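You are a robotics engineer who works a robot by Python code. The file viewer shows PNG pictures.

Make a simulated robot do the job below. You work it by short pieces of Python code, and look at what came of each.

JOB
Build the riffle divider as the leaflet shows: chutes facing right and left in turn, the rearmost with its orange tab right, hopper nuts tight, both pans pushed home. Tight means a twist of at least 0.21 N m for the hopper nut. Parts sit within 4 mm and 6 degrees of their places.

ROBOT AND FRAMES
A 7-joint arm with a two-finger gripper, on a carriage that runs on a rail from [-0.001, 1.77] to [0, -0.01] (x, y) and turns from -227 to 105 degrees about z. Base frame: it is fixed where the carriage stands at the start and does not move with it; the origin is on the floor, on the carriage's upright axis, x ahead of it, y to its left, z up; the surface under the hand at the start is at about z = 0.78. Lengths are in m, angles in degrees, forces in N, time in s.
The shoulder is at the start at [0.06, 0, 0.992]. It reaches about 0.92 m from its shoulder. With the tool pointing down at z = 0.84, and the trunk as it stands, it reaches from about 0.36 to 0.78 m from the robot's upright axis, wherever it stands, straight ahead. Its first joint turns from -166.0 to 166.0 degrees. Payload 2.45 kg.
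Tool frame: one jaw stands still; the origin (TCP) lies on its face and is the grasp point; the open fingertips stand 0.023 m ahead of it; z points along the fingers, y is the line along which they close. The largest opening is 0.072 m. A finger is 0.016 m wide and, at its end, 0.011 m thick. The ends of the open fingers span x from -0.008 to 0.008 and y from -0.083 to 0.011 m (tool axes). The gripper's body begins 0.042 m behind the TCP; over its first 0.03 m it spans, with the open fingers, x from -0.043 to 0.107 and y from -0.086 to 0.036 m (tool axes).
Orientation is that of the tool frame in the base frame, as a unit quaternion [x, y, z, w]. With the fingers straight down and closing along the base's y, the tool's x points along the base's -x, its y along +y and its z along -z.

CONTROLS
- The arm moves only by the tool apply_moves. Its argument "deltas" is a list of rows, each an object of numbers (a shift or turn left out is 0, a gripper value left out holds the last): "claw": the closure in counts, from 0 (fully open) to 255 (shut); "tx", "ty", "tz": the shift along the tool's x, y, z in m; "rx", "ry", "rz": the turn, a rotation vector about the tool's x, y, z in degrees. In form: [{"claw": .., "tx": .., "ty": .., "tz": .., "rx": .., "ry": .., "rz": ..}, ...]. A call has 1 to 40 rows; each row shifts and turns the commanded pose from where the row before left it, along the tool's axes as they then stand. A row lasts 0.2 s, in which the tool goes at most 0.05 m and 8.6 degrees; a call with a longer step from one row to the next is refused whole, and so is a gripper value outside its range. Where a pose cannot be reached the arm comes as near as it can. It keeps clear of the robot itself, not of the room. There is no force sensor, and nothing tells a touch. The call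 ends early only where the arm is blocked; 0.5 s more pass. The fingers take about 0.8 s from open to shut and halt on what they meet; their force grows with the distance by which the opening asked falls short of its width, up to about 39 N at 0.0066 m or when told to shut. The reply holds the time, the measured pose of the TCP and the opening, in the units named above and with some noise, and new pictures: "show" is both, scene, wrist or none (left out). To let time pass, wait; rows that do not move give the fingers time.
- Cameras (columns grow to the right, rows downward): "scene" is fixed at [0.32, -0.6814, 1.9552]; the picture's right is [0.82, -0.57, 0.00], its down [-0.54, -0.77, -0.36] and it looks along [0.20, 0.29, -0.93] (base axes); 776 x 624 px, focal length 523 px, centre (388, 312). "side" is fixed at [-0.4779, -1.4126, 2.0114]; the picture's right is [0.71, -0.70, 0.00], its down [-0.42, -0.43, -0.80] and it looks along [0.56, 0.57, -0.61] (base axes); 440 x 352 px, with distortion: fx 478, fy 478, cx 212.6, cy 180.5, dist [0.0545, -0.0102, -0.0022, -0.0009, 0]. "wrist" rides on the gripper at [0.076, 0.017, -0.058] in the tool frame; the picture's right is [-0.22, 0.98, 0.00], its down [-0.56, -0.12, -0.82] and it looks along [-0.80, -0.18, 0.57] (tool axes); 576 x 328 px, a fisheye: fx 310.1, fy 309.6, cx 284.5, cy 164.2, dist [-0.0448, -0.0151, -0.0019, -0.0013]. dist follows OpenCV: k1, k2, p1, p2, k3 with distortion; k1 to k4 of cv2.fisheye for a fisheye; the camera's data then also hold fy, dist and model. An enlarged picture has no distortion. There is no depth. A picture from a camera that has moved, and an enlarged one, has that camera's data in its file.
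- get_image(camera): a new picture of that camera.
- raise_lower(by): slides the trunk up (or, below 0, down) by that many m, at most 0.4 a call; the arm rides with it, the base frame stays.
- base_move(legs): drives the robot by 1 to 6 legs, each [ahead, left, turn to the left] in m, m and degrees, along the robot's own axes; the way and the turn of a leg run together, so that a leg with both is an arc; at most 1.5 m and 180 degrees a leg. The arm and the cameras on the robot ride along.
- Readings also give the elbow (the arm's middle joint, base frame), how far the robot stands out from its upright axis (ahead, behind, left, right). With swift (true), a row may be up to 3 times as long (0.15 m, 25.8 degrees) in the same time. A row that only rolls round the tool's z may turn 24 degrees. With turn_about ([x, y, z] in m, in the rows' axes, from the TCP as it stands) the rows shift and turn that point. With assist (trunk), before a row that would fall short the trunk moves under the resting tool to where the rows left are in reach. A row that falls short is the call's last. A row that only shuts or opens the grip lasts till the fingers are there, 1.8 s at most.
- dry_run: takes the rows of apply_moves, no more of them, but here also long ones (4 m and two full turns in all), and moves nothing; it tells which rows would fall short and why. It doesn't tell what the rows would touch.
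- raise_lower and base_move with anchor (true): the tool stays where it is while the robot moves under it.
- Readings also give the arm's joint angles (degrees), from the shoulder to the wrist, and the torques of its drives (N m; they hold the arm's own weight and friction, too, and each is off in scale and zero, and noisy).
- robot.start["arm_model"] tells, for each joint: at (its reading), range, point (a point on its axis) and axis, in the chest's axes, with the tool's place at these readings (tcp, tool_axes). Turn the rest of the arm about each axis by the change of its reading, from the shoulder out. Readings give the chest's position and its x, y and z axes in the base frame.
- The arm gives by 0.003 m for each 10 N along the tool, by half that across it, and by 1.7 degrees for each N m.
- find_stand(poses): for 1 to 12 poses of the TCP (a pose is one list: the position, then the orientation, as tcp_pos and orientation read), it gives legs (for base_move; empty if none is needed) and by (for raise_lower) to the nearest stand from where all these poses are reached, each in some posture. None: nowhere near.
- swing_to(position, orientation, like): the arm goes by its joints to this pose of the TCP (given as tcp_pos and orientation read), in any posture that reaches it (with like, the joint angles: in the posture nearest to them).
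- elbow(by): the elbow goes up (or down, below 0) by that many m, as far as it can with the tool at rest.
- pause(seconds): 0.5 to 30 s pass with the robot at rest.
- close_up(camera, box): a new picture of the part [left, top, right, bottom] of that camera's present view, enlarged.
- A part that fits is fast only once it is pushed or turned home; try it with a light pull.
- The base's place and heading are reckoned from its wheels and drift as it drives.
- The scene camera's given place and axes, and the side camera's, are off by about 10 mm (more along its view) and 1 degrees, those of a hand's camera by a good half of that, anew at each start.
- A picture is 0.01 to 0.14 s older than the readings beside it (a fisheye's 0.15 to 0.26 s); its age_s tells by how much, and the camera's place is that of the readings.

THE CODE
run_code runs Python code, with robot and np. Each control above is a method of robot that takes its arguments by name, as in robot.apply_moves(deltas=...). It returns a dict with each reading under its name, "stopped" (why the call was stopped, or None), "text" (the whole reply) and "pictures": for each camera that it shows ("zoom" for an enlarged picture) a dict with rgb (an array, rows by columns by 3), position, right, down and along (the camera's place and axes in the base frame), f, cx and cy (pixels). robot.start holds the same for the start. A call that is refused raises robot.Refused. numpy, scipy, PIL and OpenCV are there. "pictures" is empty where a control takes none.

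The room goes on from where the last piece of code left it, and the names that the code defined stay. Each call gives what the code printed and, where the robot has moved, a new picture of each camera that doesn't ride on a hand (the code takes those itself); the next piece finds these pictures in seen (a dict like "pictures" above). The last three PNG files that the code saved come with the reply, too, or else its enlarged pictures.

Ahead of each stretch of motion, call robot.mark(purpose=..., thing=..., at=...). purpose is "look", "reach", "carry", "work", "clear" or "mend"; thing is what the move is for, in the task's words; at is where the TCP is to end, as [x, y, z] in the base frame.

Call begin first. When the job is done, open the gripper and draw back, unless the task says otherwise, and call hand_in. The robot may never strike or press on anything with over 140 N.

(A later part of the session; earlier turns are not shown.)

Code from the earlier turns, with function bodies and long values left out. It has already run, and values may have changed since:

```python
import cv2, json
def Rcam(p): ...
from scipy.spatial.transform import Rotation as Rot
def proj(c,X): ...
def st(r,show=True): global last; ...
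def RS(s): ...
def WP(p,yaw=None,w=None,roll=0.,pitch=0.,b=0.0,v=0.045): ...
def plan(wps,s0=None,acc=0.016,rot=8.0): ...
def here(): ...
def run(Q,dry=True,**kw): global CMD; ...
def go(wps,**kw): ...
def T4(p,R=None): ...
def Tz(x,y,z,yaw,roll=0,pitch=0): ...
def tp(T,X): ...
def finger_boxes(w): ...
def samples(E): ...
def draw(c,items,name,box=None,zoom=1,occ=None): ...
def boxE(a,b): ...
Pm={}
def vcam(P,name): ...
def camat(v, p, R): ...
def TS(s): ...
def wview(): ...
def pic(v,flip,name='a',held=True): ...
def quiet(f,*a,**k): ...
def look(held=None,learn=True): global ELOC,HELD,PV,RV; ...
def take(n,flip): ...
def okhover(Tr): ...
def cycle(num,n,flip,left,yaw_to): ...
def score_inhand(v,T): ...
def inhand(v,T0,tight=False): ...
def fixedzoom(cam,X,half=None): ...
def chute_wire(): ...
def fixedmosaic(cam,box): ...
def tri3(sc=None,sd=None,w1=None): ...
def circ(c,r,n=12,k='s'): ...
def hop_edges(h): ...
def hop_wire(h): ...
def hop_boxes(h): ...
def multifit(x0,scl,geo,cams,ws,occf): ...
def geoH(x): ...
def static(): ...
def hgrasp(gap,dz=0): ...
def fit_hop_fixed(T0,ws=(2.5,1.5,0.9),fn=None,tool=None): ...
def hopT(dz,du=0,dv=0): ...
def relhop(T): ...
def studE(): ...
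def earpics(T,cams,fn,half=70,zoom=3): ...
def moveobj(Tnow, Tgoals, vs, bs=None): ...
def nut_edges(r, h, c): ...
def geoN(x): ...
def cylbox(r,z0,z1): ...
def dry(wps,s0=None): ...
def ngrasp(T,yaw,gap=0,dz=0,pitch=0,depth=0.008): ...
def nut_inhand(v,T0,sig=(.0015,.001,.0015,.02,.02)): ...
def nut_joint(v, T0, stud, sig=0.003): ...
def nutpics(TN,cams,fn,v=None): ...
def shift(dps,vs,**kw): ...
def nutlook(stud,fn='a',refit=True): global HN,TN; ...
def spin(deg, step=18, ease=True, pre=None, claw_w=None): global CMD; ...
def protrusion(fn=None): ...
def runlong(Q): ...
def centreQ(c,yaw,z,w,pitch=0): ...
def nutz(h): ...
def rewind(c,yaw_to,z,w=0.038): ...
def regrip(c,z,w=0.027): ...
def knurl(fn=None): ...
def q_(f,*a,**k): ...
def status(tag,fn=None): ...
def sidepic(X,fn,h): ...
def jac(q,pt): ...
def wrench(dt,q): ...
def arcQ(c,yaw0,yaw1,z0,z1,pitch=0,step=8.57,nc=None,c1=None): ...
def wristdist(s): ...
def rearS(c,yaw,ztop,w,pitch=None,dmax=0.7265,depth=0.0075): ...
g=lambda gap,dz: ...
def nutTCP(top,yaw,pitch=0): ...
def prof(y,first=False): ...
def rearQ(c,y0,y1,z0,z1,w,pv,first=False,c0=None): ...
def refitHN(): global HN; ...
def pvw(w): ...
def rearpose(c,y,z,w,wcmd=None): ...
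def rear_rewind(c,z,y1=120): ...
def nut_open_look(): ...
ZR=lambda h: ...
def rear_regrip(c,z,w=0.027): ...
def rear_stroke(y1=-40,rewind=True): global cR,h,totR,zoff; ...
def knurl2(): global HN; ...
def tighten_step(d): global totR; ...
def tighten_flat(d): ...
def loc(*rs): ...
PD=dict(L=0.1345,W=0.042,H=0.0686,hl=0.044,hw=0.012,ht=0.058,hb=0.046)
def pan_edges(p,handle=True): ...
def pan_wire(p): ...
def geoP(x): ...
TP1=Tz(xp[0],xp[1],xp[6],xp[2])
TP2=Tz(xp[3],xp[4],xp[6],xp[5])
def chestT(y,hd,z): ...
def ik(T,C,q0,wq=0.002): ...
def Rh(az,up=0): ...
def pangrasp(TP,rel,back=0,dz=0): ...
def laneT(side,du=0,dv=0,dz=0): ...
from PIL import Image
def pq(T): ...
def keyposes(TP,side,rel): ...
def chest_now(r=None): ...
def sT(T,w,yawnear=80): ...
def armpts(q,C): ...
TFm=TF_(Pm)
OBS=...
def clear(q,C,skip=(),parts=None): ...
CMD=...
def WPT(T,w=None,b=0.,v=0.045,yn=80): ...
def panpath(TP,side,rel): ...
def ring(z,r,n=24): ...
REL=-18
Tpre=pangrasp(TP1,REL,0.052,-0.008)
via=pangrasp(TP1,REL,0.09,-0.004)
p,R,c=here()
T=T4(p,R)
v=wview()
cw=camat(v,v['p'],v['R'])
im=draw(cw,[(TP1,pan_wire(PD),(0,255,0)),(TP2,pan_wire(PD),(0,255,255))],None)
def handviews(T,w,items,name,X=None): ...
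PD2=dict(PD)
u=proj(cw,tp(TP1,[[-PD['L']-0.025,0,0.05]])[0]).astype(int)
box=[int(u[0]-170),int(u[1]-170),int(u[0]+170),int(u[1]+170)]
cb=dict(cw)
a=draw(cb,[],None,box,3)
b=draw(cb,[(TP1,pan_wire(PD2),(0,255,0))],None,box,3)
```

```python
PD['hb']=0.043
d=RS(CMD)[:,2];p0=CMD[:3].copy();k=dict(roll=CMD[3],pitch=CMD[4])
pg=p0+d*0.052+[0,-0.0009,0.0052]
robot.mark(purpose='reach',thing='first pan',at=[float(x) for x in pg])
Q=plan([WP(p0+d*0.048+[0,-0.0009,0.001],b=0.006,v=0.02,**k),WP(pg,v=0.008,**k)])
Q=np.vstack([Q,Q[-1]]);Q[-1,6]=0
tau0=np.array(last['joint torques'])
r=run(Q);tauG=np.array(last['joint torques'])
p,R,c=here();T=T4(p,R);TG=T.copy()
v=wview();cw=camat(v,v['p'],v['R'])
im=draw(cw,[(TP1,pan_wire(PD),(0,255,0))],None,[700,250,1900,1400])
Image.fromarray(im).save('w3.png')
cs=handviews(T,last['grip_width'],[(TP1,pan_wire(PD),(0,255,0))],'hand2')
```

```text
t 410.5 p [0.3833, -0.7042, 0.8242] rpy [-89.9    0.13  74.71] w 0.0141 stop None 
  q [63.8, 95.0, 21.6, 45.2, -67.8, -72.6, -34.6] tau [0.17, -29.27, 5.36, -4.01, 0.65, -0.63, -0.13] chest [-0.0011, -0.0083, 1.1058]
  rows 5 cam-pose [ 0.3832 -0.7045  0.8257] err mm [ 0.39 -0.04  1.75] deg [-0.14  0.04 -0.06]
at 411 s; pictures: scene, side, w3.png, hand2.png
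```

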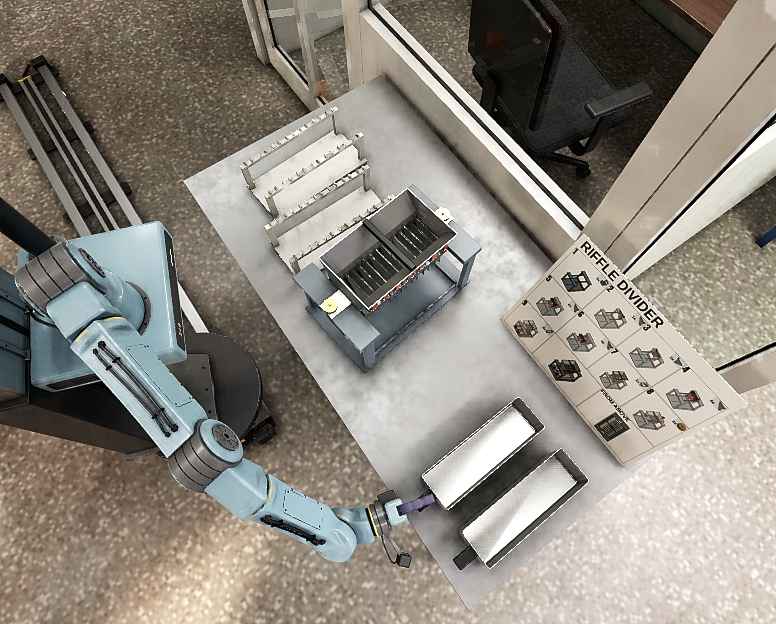

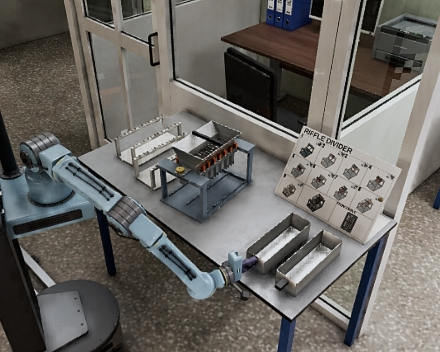

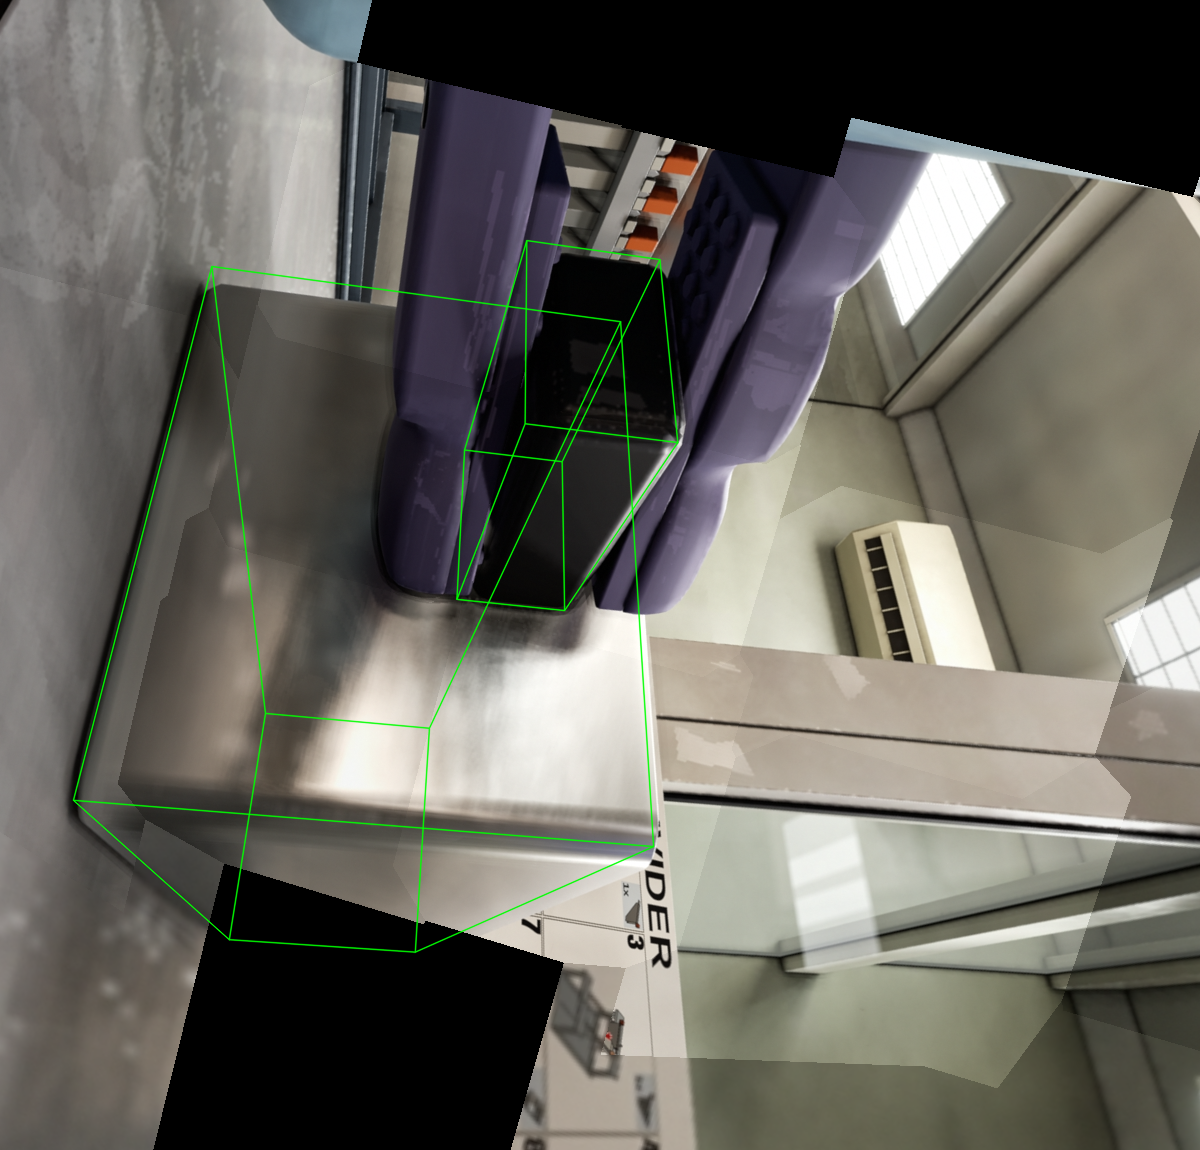

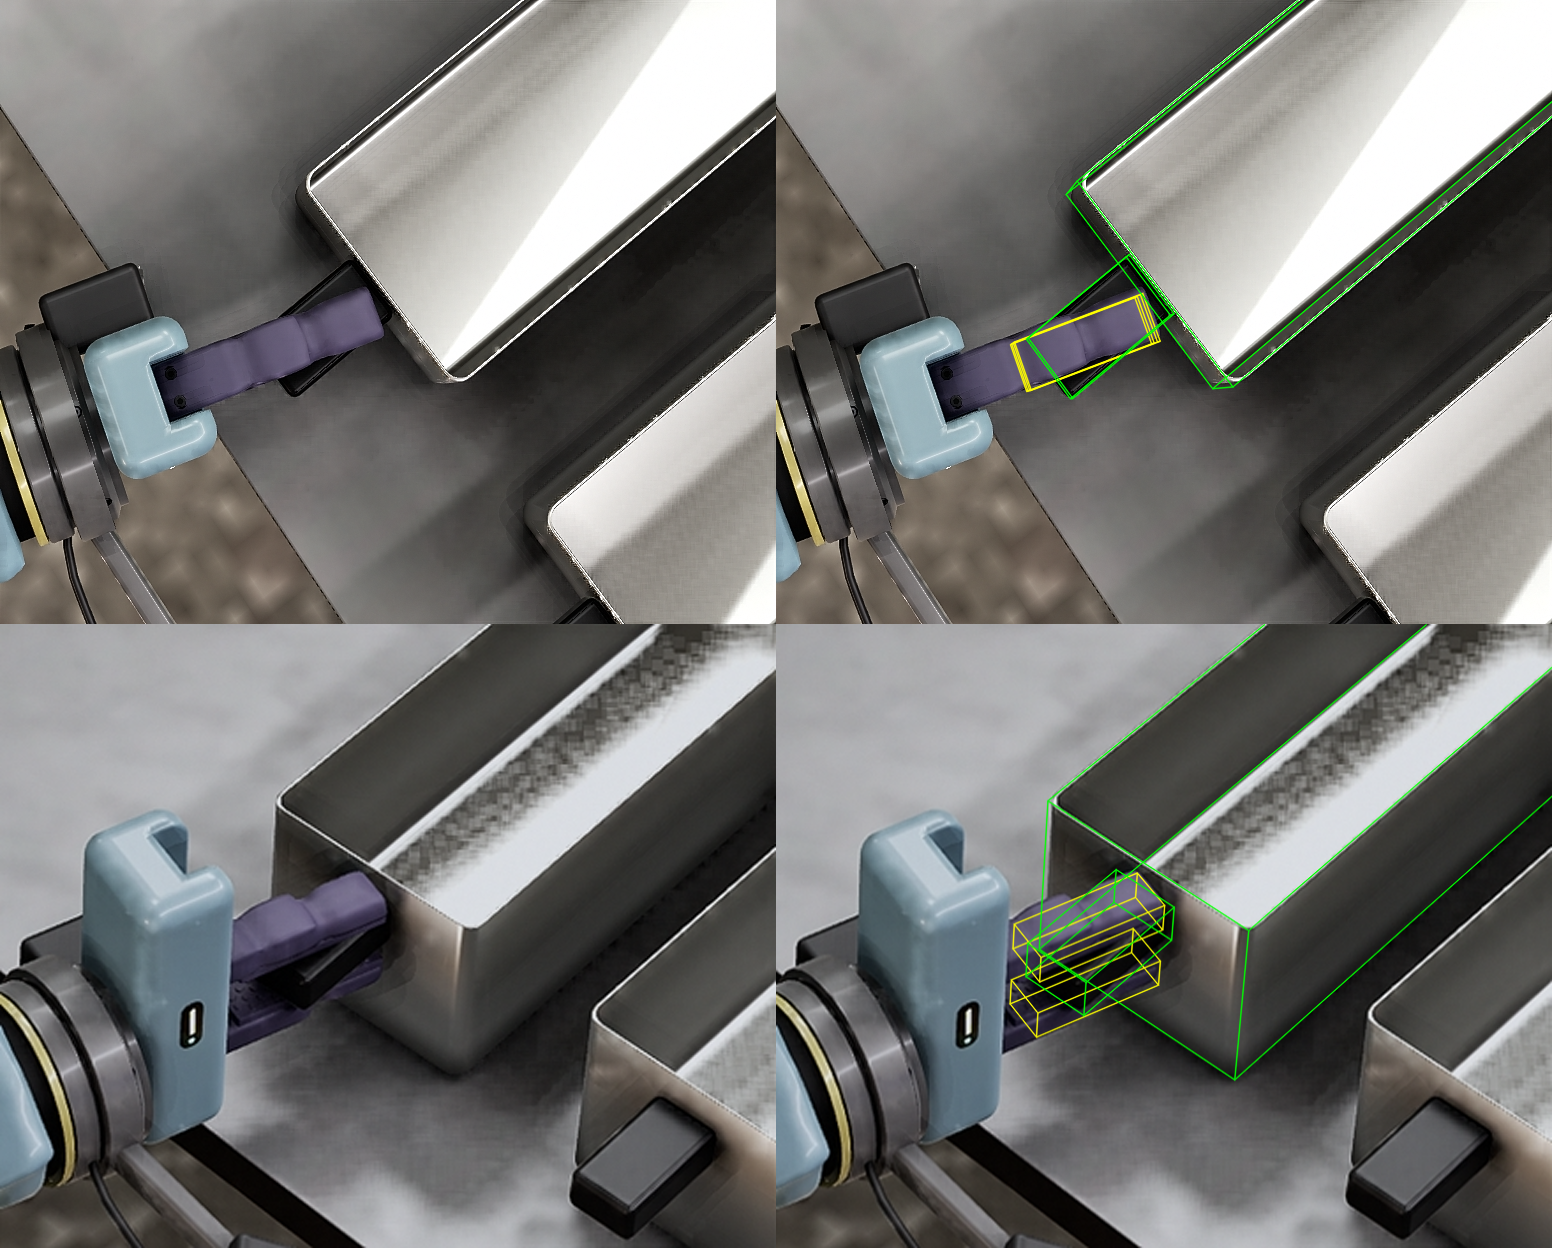

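```python
def frame_occ():
    return [(TFm,[([-.174,-.11,-.014],[-.115,.11,0.002]),([.115,-.11,-.014],[.174,.11,0.002]),([-.12,-.064,-.093],[.12,.064,.072])]+[([su*.1495-.0095,sv*.1015-.0085,-.176],[su*.1495+.0095,sv*.1015+.0085,0]) for su in(1,-1) for sv in(1,-1)])]
def fit_pan(T0,ws=(3,1.5,0.9),tool=None,scl=None,name=None,extra=[]):
    cams=[]
    for cam in('scene','side'):
        c=vcam(Pm,'sc' if cam=='scene' else 'sd');f0,cx0,cy0=(522.8,388,312) if cam=='scene' else (478,212.6,180.5)
        X=tp(T0,[[s,q*0.06,z] for s in(0.16,-0.2) for q in(1,-1) for z in(-0.015,0.085)]);q=(X-c['position'])@np.linalg.inv(Rcam(c));u=q[:,:2]/q[:,2:]*f0+[cx0,cy0]
        c=fixedmosaic(cam,[float(np.floor(u[:,0].min())),float(np.floor(u[:,1].min())),float(np.ceil(u[:,0].max())),float(np.ceil(u[:,1].max()))])
        c['occ']=frame_occ()+([(tool,finger_boxes(0.014))] if tool is not None else [])+extra
        cams.append(c)
    return refit_pan(T0,cams,ws,scl,name),cams
def refit_pan(T0,cams,ws=(3,1.5,0.9),scl=None,name=None):
    X,Dn,K=samples(pan_edges(PD))
    def TT(x): return T0@T4(x[:3],Rot.from_rotvec(x[3:]).as_matrix())
    x,sd=multifit(np.zeros(6),np.array([.005]*3+[.03]*3) if scl is None else scl,lambda x:(tp(TT(x),X),Dn@TT(x)[:3,:3].T,K),cams,ws,lambda x:[])
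    T=TT(x);print('   sd',(sd*1000).round(2),'pan',T[:3,3].round(4),Rot.from_matrix(T[:3,:3]).as_euler('xyz',degrees=True).round(2))
    if name:
        ims=[draw(c,[(T,pan_wire(PD),(0,255,0))],None) for c in cams];h=850
        ims=[cv2.resize(i,(int(i.shape[1]*h/i.shape[0]),h),interpolation=cv2.INTER_CUBIC) for i in ims];im=np.hstack(ims)
        if im.shape[1]>1900: im=cv2.resize(im,(1900,int(h*1900/im.shape[1])),interpolation=cv2.INTER_AREA)
        Image.fromarray(im).save(name+'.png')
    return T
Tp0,_=fit_pan(TP1,tool=TG)
HC=np.linalg.inv(TS(CMD))@TP1
def Ry(a,about): # nose-up by a degrees about a point in pan axes
    R=Rot.from_rotvec([0,-a,0],degrees=True).as_matrix();about=np.array(about,float);return T4(about-R@about,R)
HANDLE=[-PD['L']-0.024,0,0.043]
Tl=Tz(-0.006,0.004,0.025,0)@TP1@Ry(1.5,HANDLE)@np.linalg.inv(HC)
robot.mark(purpose='carry',thing='first pan',at=[float(x) for x in (laneT(-1)@np.linalg.inv(HC))[:3,3]])
r=go([WPT(Tl,v=0.012)])
p,R,c=here();T=T4(p,R);print('dtau',np.array(last['joint torques'])-tauG)
Tp,cams=fit_pan(T@np.linalg.inv(TG)@TP1,ws=(5,3,1.5,0.9),tool=T,name='pan')
print('vs command',(np.linalg.inv(TS(CMD)@HC)@Tp).round(4))
```

```text
fit n [56, 56] med 0.22
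   sd [0.14 0.3  0.18 4.36 1.48 0.63] pan [ 0.5468 -0.6963  0.7817] [-0.2   0.07  2.65]
t 411.6 p [0.3761, -0.6997, 0.8487] rpy [-91.2   -0.51  74.72] w 0.0141 stop None 
  q [65.7, 91.0, 22.6, 52.0, -66.4, -73.2, -37.1] tau [0.46, -32.16, 7.78, -4.74, 1.13, -1.09, 0.02] chest [-0.0009, -0.0086, 1.1058]
  rows 3 cam-pose [ 0.3753 -0.6993  0.8486] err mm [-1.5   1.16 -0.16] deg [-0.02  0.16 -0.02]
dtau [ 0.29 -2.89  2.42 -0.73  0.48 -0.46  0.15]
   fit n [56, 56] med 0.21
   sd [0.13 0.28 0.18 4.16 1.57 0.62] pan [ 0.5407 -0.6918  0.8085] [-0.08 -0.98  2.62]
vs command [[ 1.      0.0009  0.0092 -0.0011]
 [-0.0009  1.      0.0014  0.0002]
 [-0.0092 -0.0014  1.     -0.0024]
 [ 0.      0.      0.      1.    ]]
at 412 s; pictures: scene, side, pan.png
```

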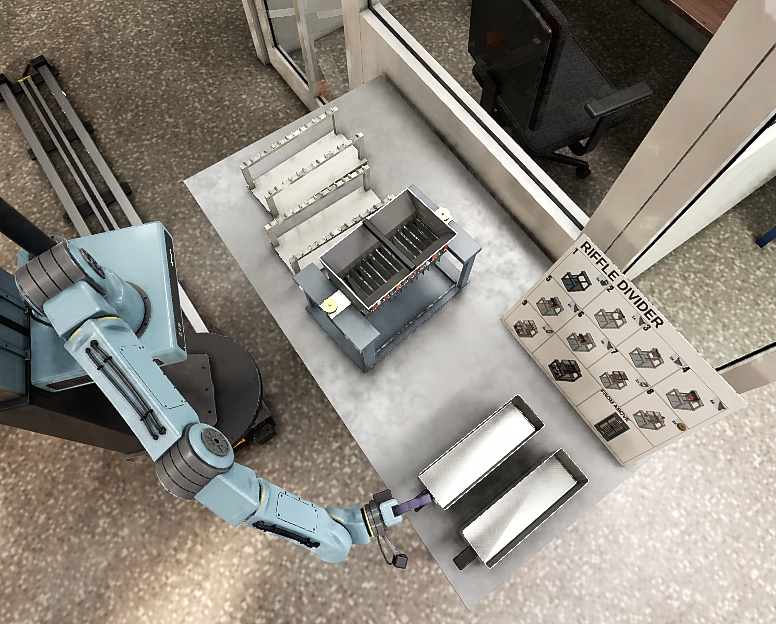

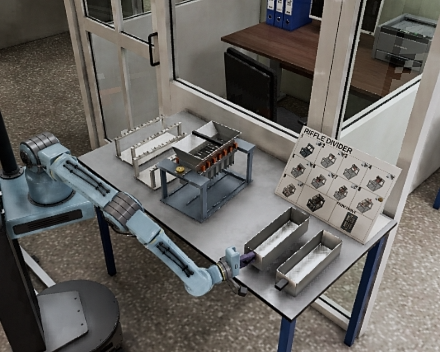

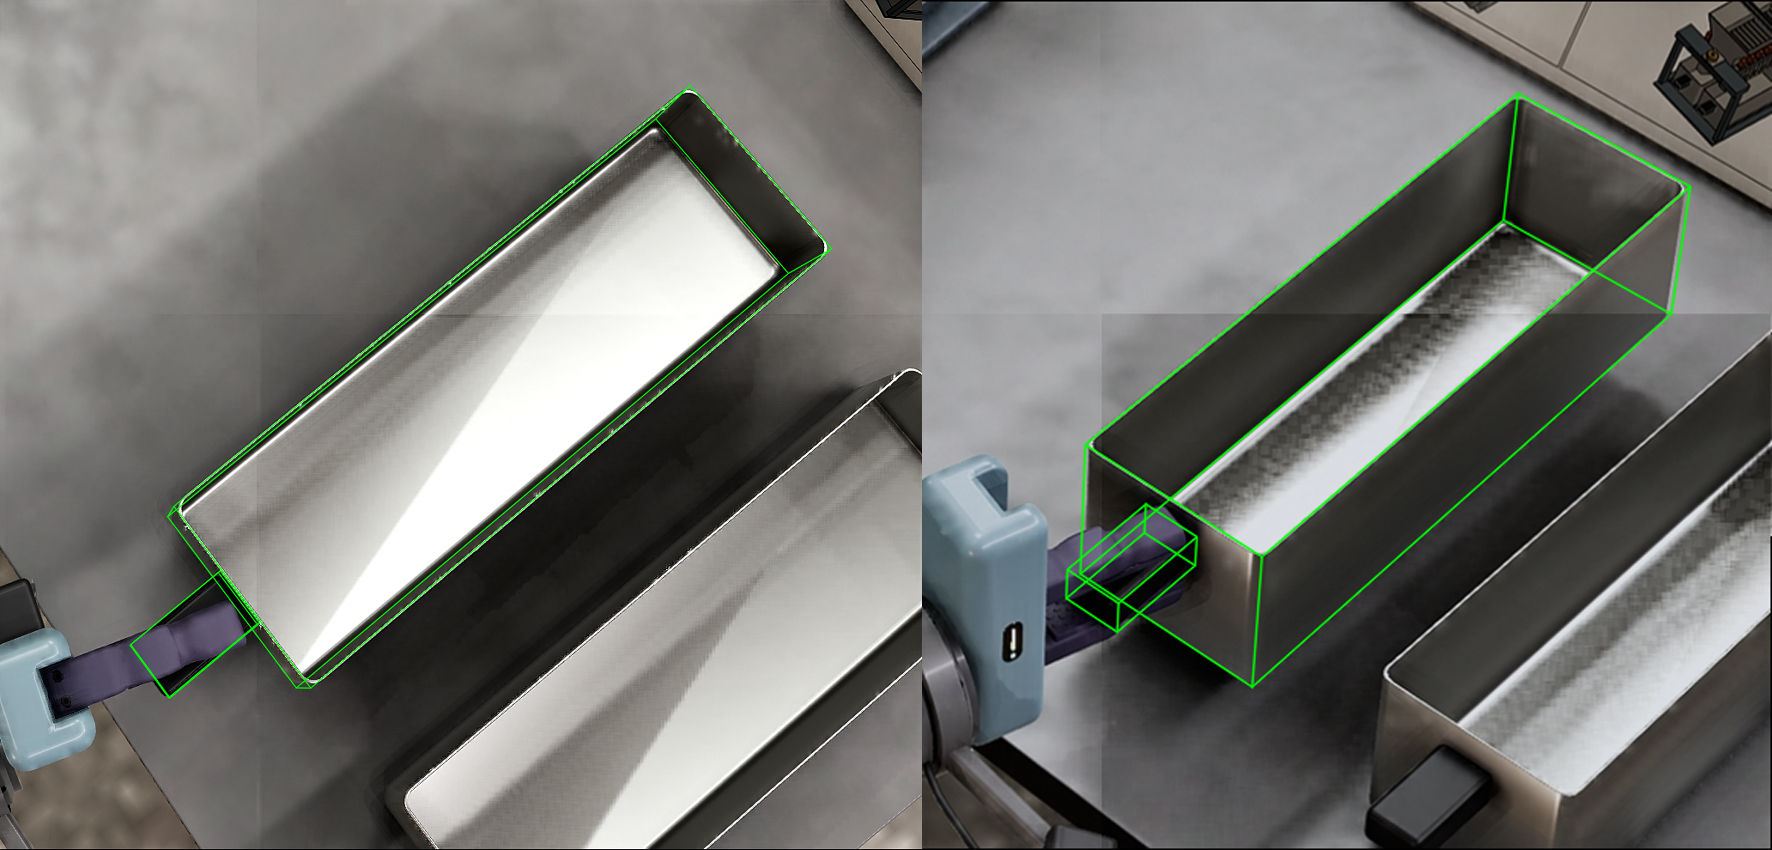

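```python
HC=np.linalg.inv(TS(CMD))@Tp
def WPP(T,H,**k): return WPT(T@np.linalg.inv(H),**k)
def panclear(Q,H,others=()):
    pts=np.array([[x,y,z] for x in np.linspace(-.136,.136,28) for y in(-.043,.043) for z in(0,0.069)]+[[x,y,z] for x in(-.136,.136) for y in np.linspace(-.043,.043,9) for z in(0,0.069)])
    obs=[('leg',TFm,[-.158,sv*.1015-.0075,-.176],[-.141,sv*.1015+.0075,0]) for sv in(1,-1)]+[('plate',TFm,[-.174,-.108,-.19],[.174,.108,-.1755]),('table',)+OBS['table']]+list(others)
    out={}
    Qd=np.array([Q[i]*(1-t)+Q[i+1]*t for i in range(len(Q)-1) for t in np.linspace(0,1,6)])
    for s in Qd:
        P=tp(TS(s)@H,pts)
        for n,T,lo,hi in obs:
            l=tp(np.linalg.inv(T),P);d=np.linalg.norm(np.maximum(0,np.maximum(np.array(lo)-l,l-np.array(hi))),axis=1).min();out[n]=round(min(out.get(n,9),d),4)
    return out
wl=[WPP(Tz(0.305,-0.50,0.806,6),HC,b=0.10),WPP(laneT(-1,-0.335,0,0.009),HC,b=0.025),WPP(laneT(-1,-0.305,0,0.006),HC,v=0.02)]
Q=plan(wl,acc=0.012);print(len(Q),panclear(Q,HC,[('pan2',)+OBS['pan2']]))
cl=panclear(Q,HC,[('pan2',)+OBS['pan2']]);assert cl['leg']>0.008 and cl['pan2']>0.02
r=run(Q)
p,R,c=here();T=T4(p,R)
Tp,cams=fit_pan(TS(CMD)@HC,ws=(6,3,1.5,0.9),tool=T,name='pan2')
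def inlane(Tp,side):
    D=np.linalg.inv(laneT(side))@Tp;print('   in lane mm',(D[:3,3]*1000).round(2),'deg',Rot.from_matrix(D[:3,:3]).as_euler('xyz',degrees=True).round(2),'rear',(tp(D,[[.135,0,0]])[0]*1000).round(1),'front',(tp(D,[[-.135,0,0]])[0]*1000).round(1));return D
D=inlane(Tp,-1)
```

```text
15 {'leg': np.float64(0.0106), 'plate': np.float64(0.006), 'table': np.float64(0.0113), 'pan2': np.float64(0.0498)}
t 414.8 p [0.1425, -0.3785, 0.8346] rpy [-90.45  -0.16  79.1 ] w 0.0141 stop None 
  q [93.9, 79.5, 7.9, 121.6, -70.5, -94.4, -80.6] tau [-0.3, -22.98, 4.92, 2.09, -0.5, -1.75, -0.08] chest [0.0007, -0.008, 1.1088]
  rows 14 cam-pose [ 0.1424 -0.3779  0.8349] err mm [-1.42  0.12 -0.53] deg [-0.06  0.09 -0.19]
   fit n [55, 56] med 0.2
   sd [0.13 0.23 0.2  2.93 1.71 0.96] pan [ 0.3044 -0.3584  0.7905] [-0.07  0.15  7.23]
   in lane mm [-306.64   -2.19    4.13] deg [-0.07  0.15 -0.08] rear [-171.6   -2.4    3.8] front [-441.6   -2.     4.5]
at 415 s; pictures: scene, side, pan2.png
```

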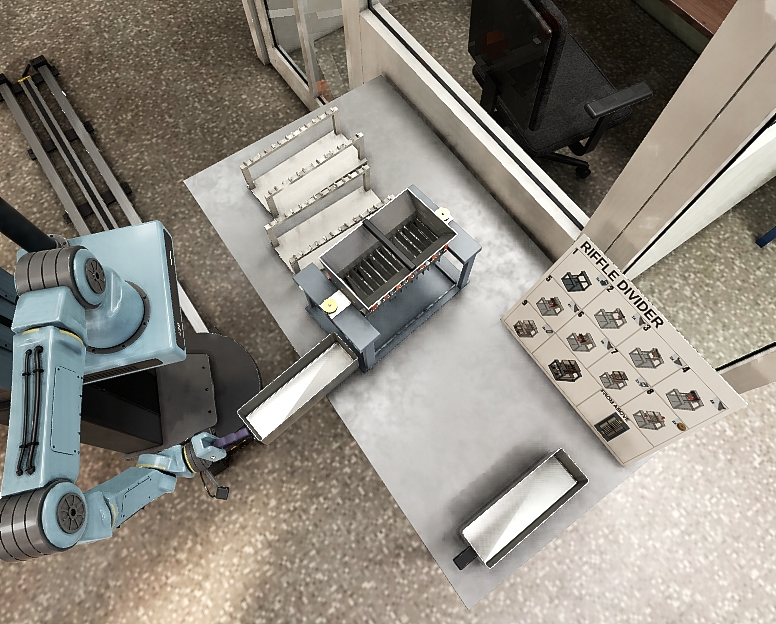

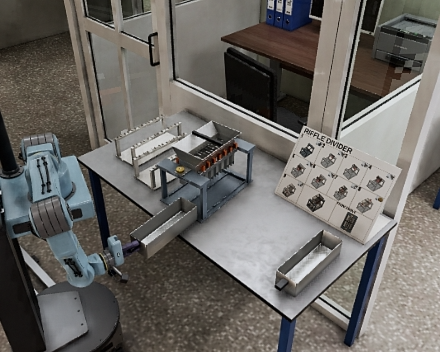

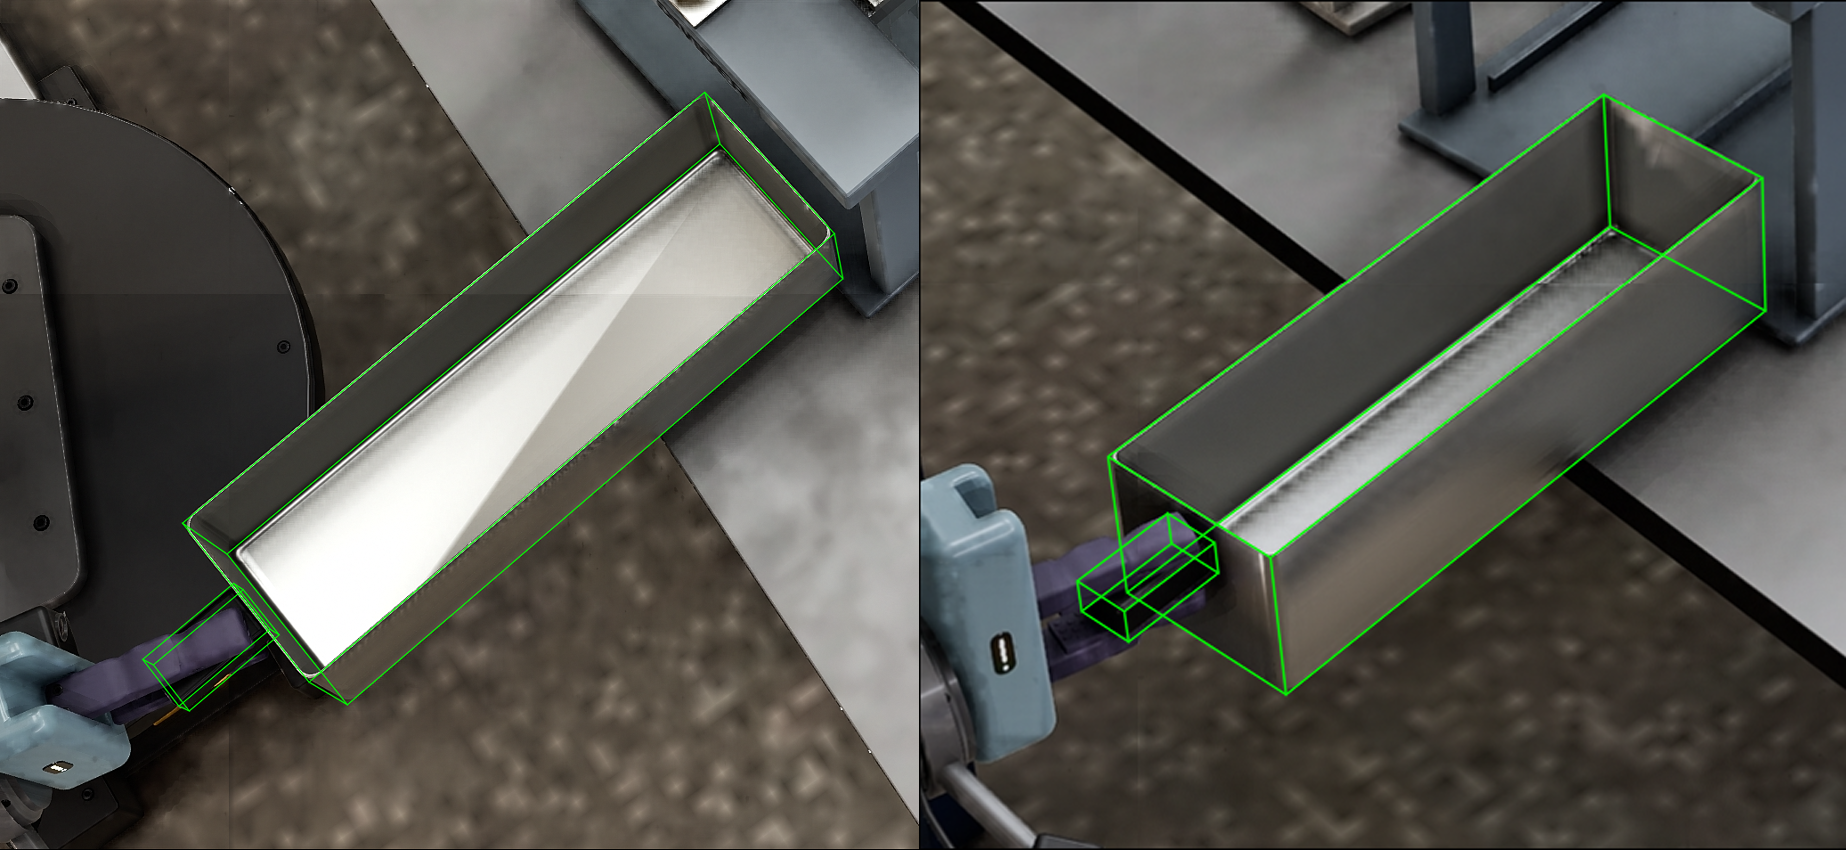

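```python
HC=np.linalg.inv(TS(CMD))@Tp
wl=[WPP(laneT(-1,-0.292,0.0002,0.0042),HC,b=0.006,v=0.008),WPP(laneT(-1,-0.25,0,0.004),HC,b=0.01,v=0.014),WPP(laneT(-1,-0.06,0,0.003),HC,v=0.025)]
Q=plan(wl,acc=0.008);print(len(Q),panclear(Q,HC))
robot.mark(purpose='work',thing='first pan (push home)',at=[float(x) for x in (laneT(-1)@np.linalg.inv(HC))[:3,3]])
r=run(Q)
p,R,c=here();T=T4(p,R)
Tp,cams=fit_pan(TS(CMD)@HC,ws=(4,2.5,1.5,0.9),tool=T,name='pan3',scl=np.array([.004]*3+[.005,.01,.01]))
D=inlane(Tp,-1)
```

```text
15 {'leg': np.float64(0.0042), 'plate': np.float64(0.003), 'table': np.float64(0.0083)}
t 418.0 p [0.3879, -0.3443, 0.834] rpy [-90.54  -0.39  79.45] w 0.0141 stop None 
  q [70.8, 87.1, 28.7, 122.4, -41.1, -85.2, -100.7] tau [-0.32, -21.55, 9.83, 1.79, -1.07, -1.66, 0.01] chest [0.0008, -0.008, 1.1088]
  rows 14 cam-pose [ 0.3882 -0.3462  0.8337] err mm [ 0.19 -1.43 -0.19] deg [ 0.09  0.04 -0.05]
   fit n [30, 33] med 0.28
   sd [0.3  0.32 0.36 3.81 3.18 1.45] pan [ 0.5498 -0.3242  0.7901] [ 0.1  -0.34  7.35]
   in lane mm [-58.78   0.58   3.77] deg [ 0.1  -0.34  0.04] rear [76.2  0.7  4.6] front [-193.8    0.5    3. ]
at 418 s; pictures: scene, side, pan3.png
```

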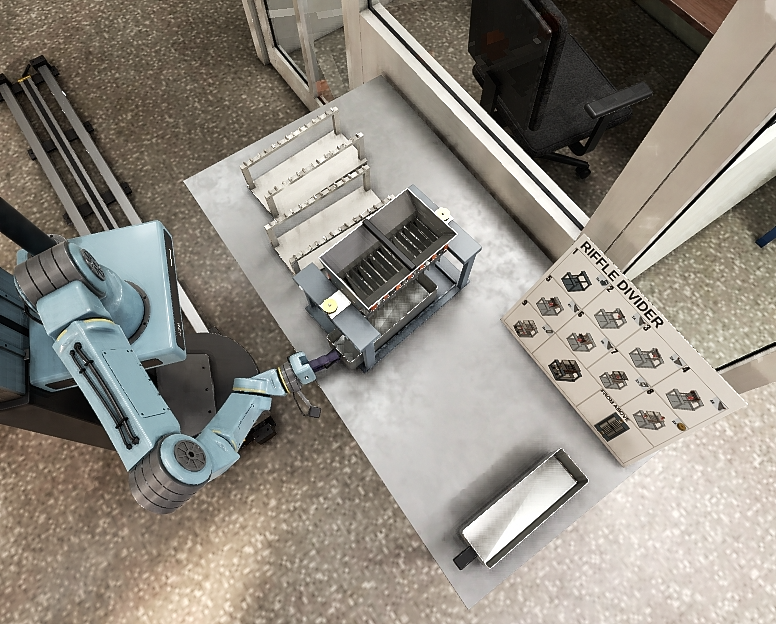

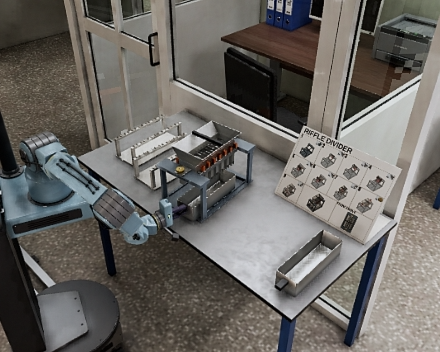

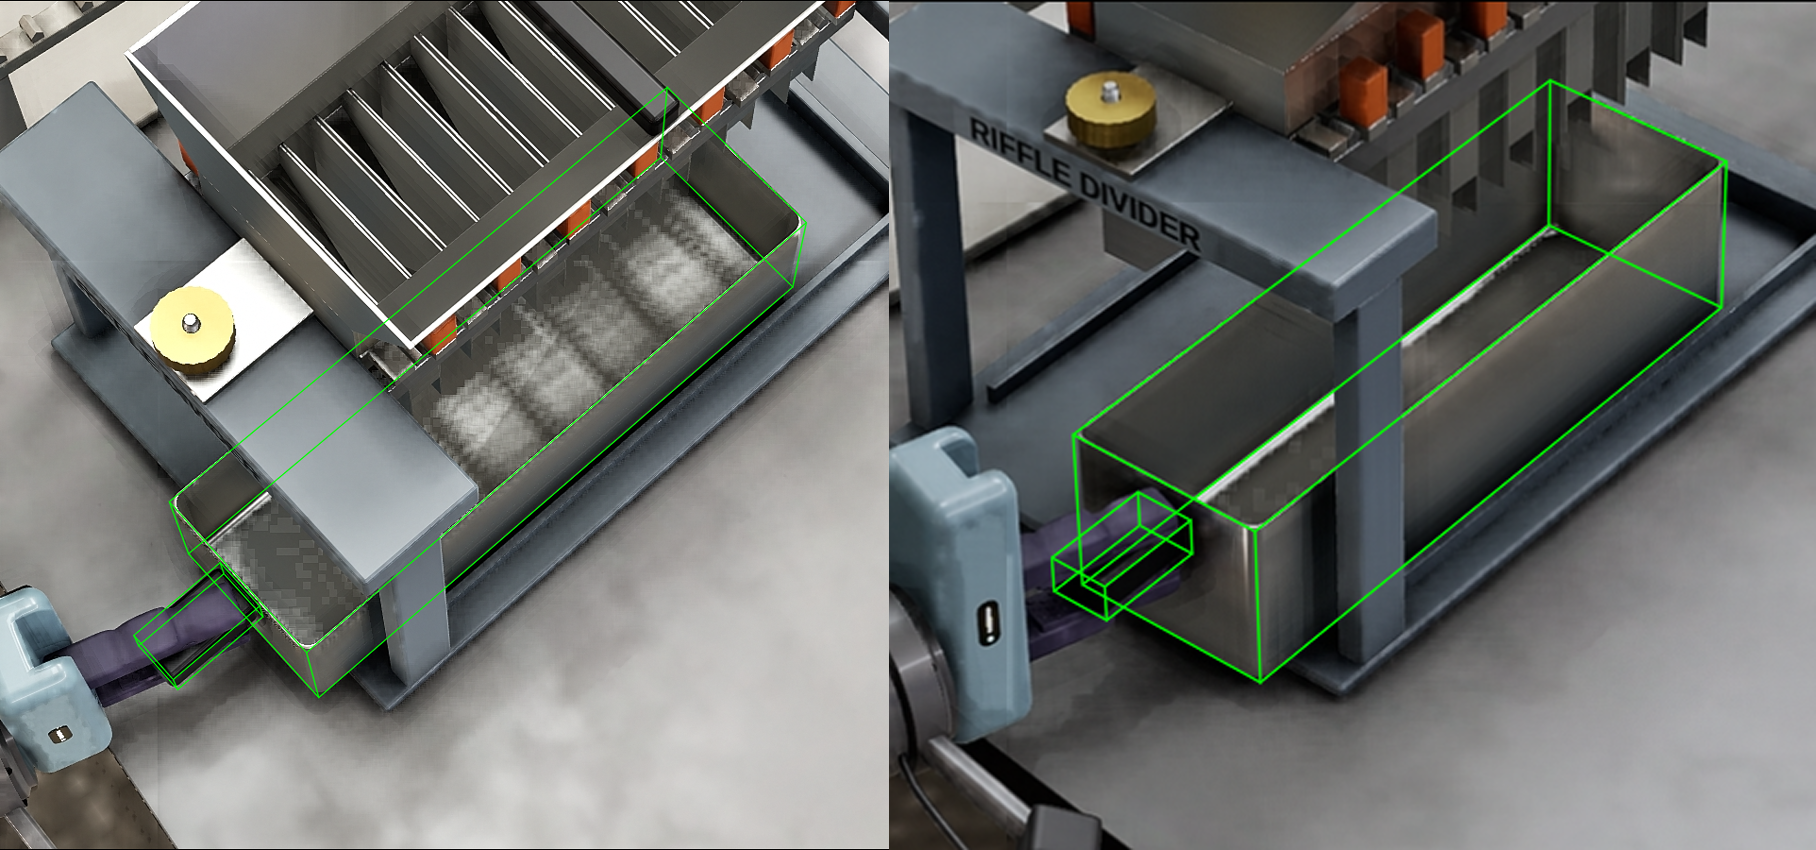

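```python
HC=np.linalg.inv(TS(CMD))@Tp;tauF=np.array(last['joint torques'])
wl=[WPP(laneT(-1,-0.012,0,0.0003),HC,b=0.004,v=0.018),WPP(laneT(-1,0.0025,0,-0.0005),HC,v=0.004)]
Q=plan(wl,acc=0.008)
r=run(Q)
p,R,c=here();T=T4(p,R)
print('dtau',np.array(last['joint torques'])-tauF)
Tp,cams=fit_pan(laneT(-1),ws=(4,2.5,1.5,0.9),tool=T,name='pan4',scl=np.array([.004]*3+[.005,.01,.01]))
D=inlane(Tp,-1)
ims=[]
for cam,half in(('scene',40),('side',30)):
    cz=fixedzoom(cam,tp(laneT(-1),[[0.13,-0.03,0.02]])[0],half)
    cz['rgb']=(255*(cz['rgb']/255.)**0.6).astype(np.uint8)
    ims.append(cv2.resize(cz['rgb'],(900,724),interpolation=cv2.INTER_CUBIC))
Image.fromarray(np.hstack(ims)).save('stop.png')
```

```text
t 419.5 p [0.4474, -0.3378, 0.8322] rpy [-90.78  -0.3   79.33] w 0.0141 stop None 
  q [64.7, 89.0, 33.5, 118.1, -35.2, -83.2, -103.2] tau [-3.85, -18.68, 9.75, 0.85, -0.35, -0.27, -0.21] chest [-0.001, -0.0078, 1.1084]
  rows 7 cam-pose [ 0.4473 -0.3375  0.8317] err mm [-1.87 -0.16  1.07] deg [-0.01 -0.32 -0.05]
dtau [-3.53  2.87 -0.08 -0.94  0.72  1.39 -0.22]
   fit n [22, 29] med 0.1
   sd [0.31 0.36 0.38 4.41 2.51 1.45] pan [ 0.6089 -0.3165  0.7888] [-0.02 -0.35  7.33]
   in lane mm [0.79 0.65 2.46] deg [-0.02 -0.35  0.02] rear [135.8   0.7   3.3] front [-134.2    0.6    1.6]
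at 420 s; pictures: scene, side, pan4.png, stop.png
```

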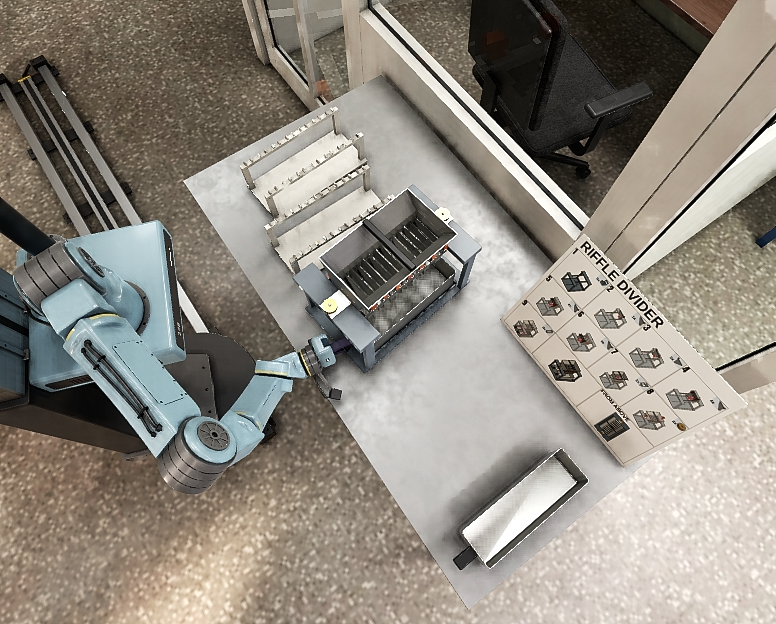

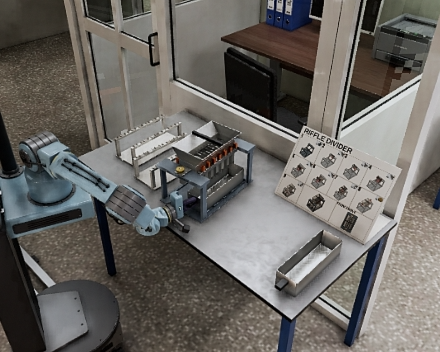

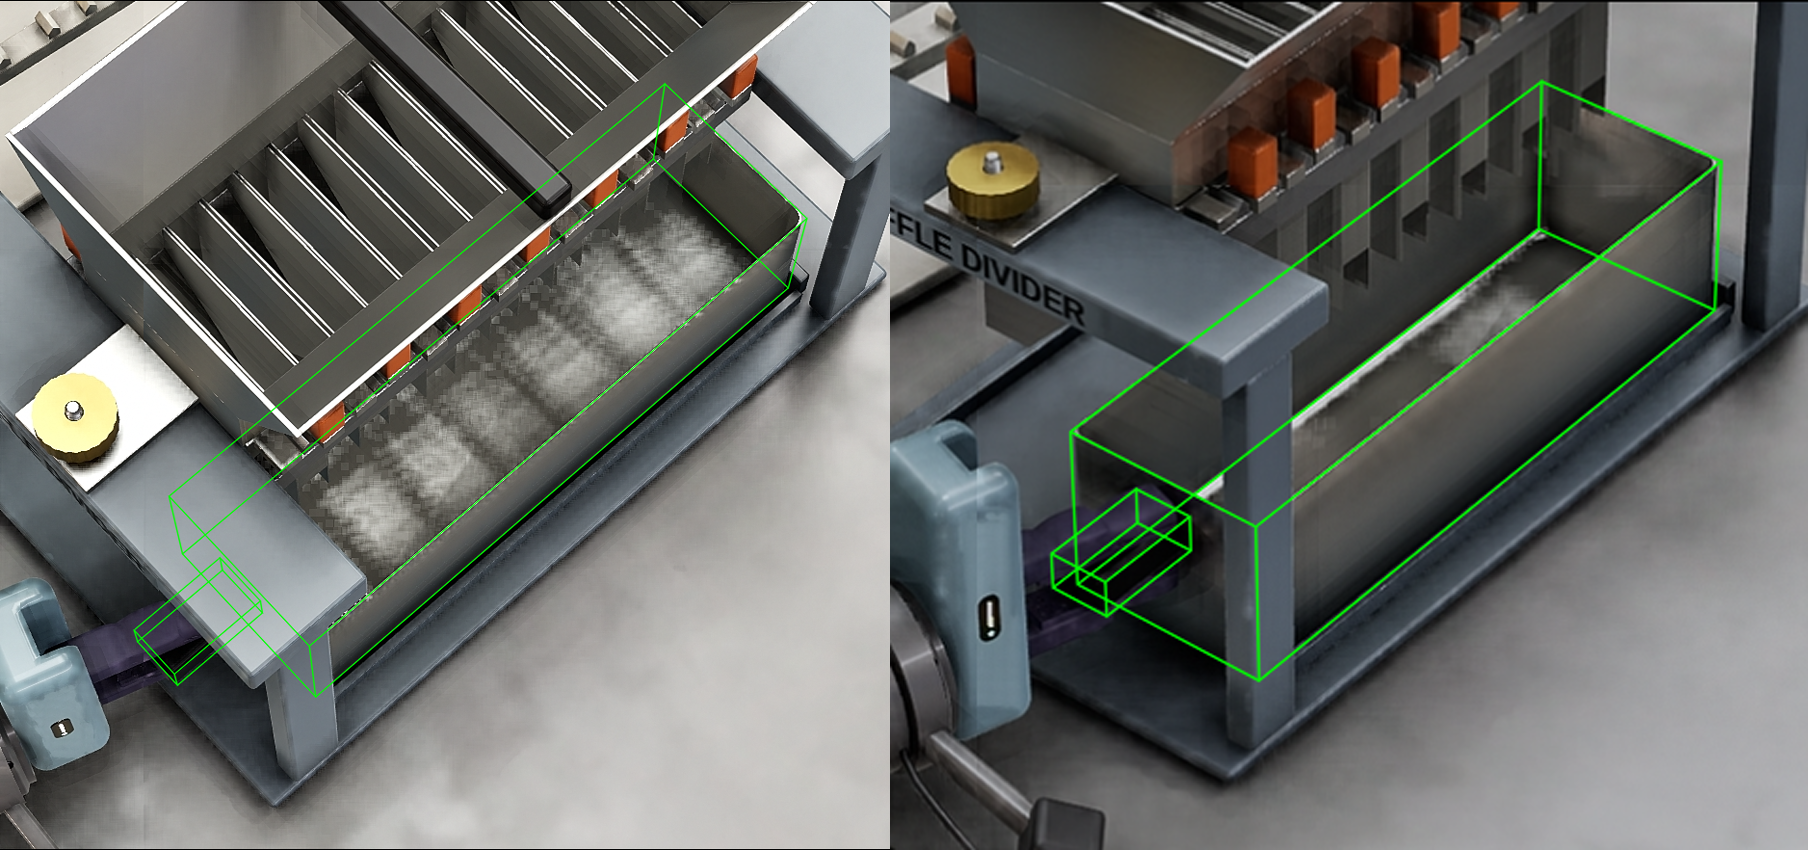

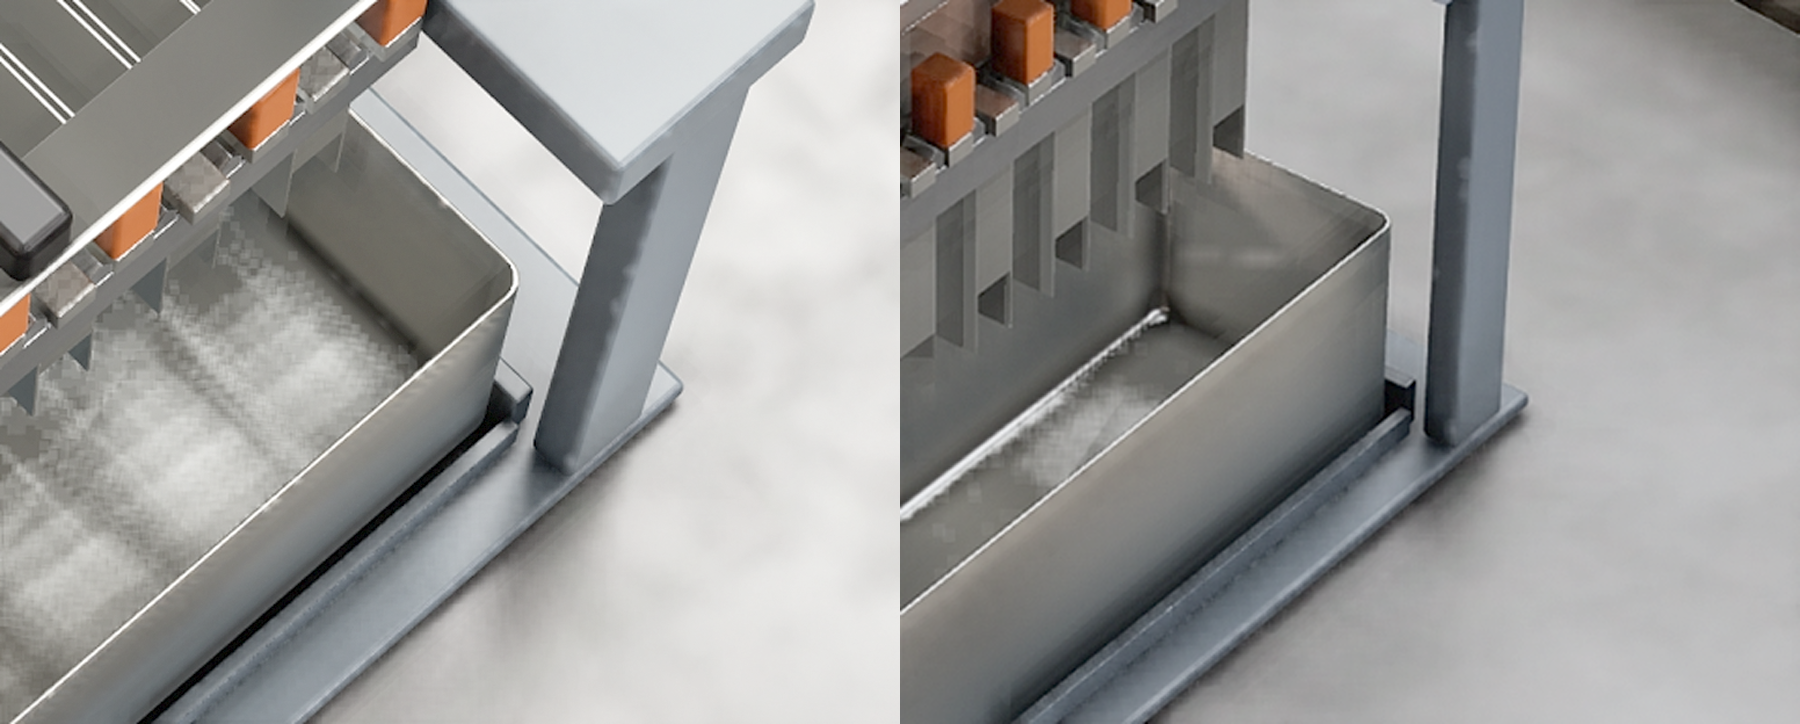

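```python
for rel in(-26,-28,-30,-32,-35):
    Ts=[pangrasp(TP2,rel,0.052,-0.006),pangrasp(TP2,rel),Tz(0,0,0.02,0)@pangrasp(TP2,rel)]
    f=robot.find_stand(poses=[pq(T) for T in Ts]);print(rel,f['text'].replace('\n',' ')[:200])
    for hd,z in((-20.6,0.85),(-20.6,0.90),(-47,0.95),(-70,0.97)):
        q,e=ik(Ts[1],chestT(-0.008,hd,z),np.array([60,85,20,40,-70,-60,-30.]));print('    ',hd,z,q.round(0),round(e,2))
Image.new('RGB',(8,8)).save('tiny.png')
```

```text
-26 legs: None by: None
     -20.6 0.85 [ 57.  87.  10.  12. -77. -59.   5.] 0.69
     -20.6 0.9 [ 57.  90.  11.  12. -76. -59.   0.] 0.87
     -47 0.95 [ 30.  94.  15.  12. -76. -60.  -5.] 0.24
     -70 0.97 [  6.  96.  17.  13. -76. -59.  -8.] 0.08
-28 legs: None by: None
     -20.6 0.85 [ 57.  87.  10.  12. -78. -58.   4.] 0.41
     -20.6 0.9 [ 57.  90.  12.  12. -76. -57.  -1.] 0.6
     -47 0.95 [ 31.  92.  17.  18. -75. -58. -10.] 0.01
     -70 0.97 [  7.  92.  21.  24. -75. -55. -18.] 0.0
-30 legs: None by: None
     -20.6 0.85 [ 57.  87.  11.  12. -78. -56.   3.] 0.14
     -20.6 0.9 [ 57.  91.  12.  12. -76. -56.  -2.] 0.33
     -47 0.95 [ 32.  89.  20.  26. -73. -55. -19.] 0.0
     -70 0.97 [  8.  90.  23.  29. -73. -53. -25.] 0.0
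-32 legs: None by: None
     -20.6 0.85 [ 58.  83.  13.  22. -76. -53.  -5.] 0.0
     -20.6 0.9 [ 57.  90.  13.  13. -76. -54.  -4.] 0.06
     -47 0.95 [ 33.  87.  21.  31. -71. -52. -25.] 0.0
     -70 0.97 [  9.  88.  25.  34. -70. -50. -31.] 0.0
-35 legs: None by: None
     -20.6 0.85 [ 59.  79.  16.  30. -72. -49. -15.] 0.0
     -20.6 0.9 [ 58.  85.  16.  27. -71. -50. -17.] 0.0
     -47 0.95 [ 34.  85.  23.  37. -66. -49. -33.] 0.0
     -70 0.97 [ 10.  87.  27.  38. -66. -47. -39.] 0.0
at 420 s; pictures: scene, side, tiny.png
```

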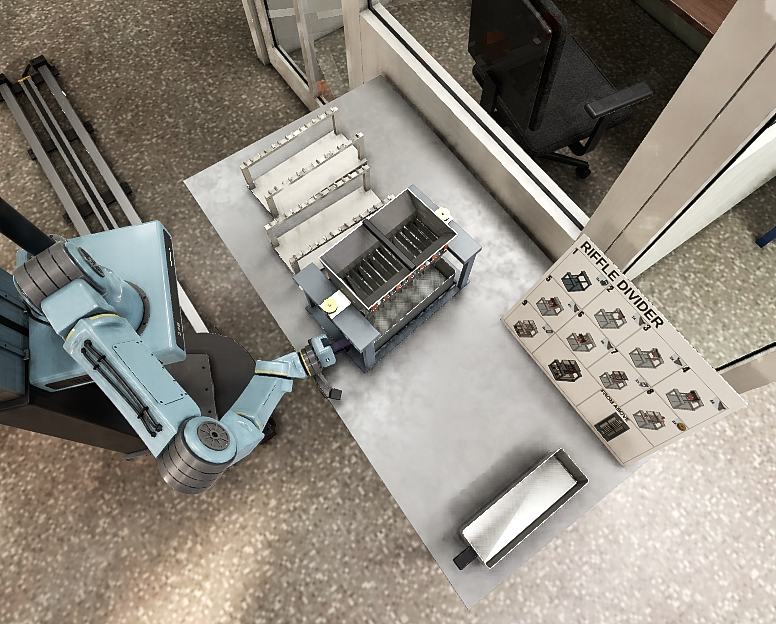

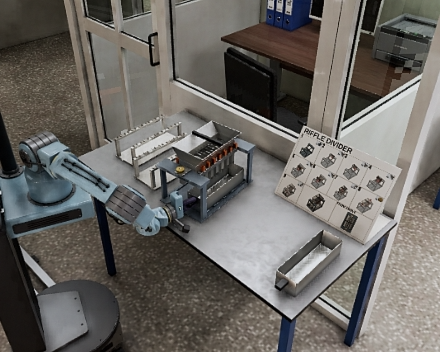

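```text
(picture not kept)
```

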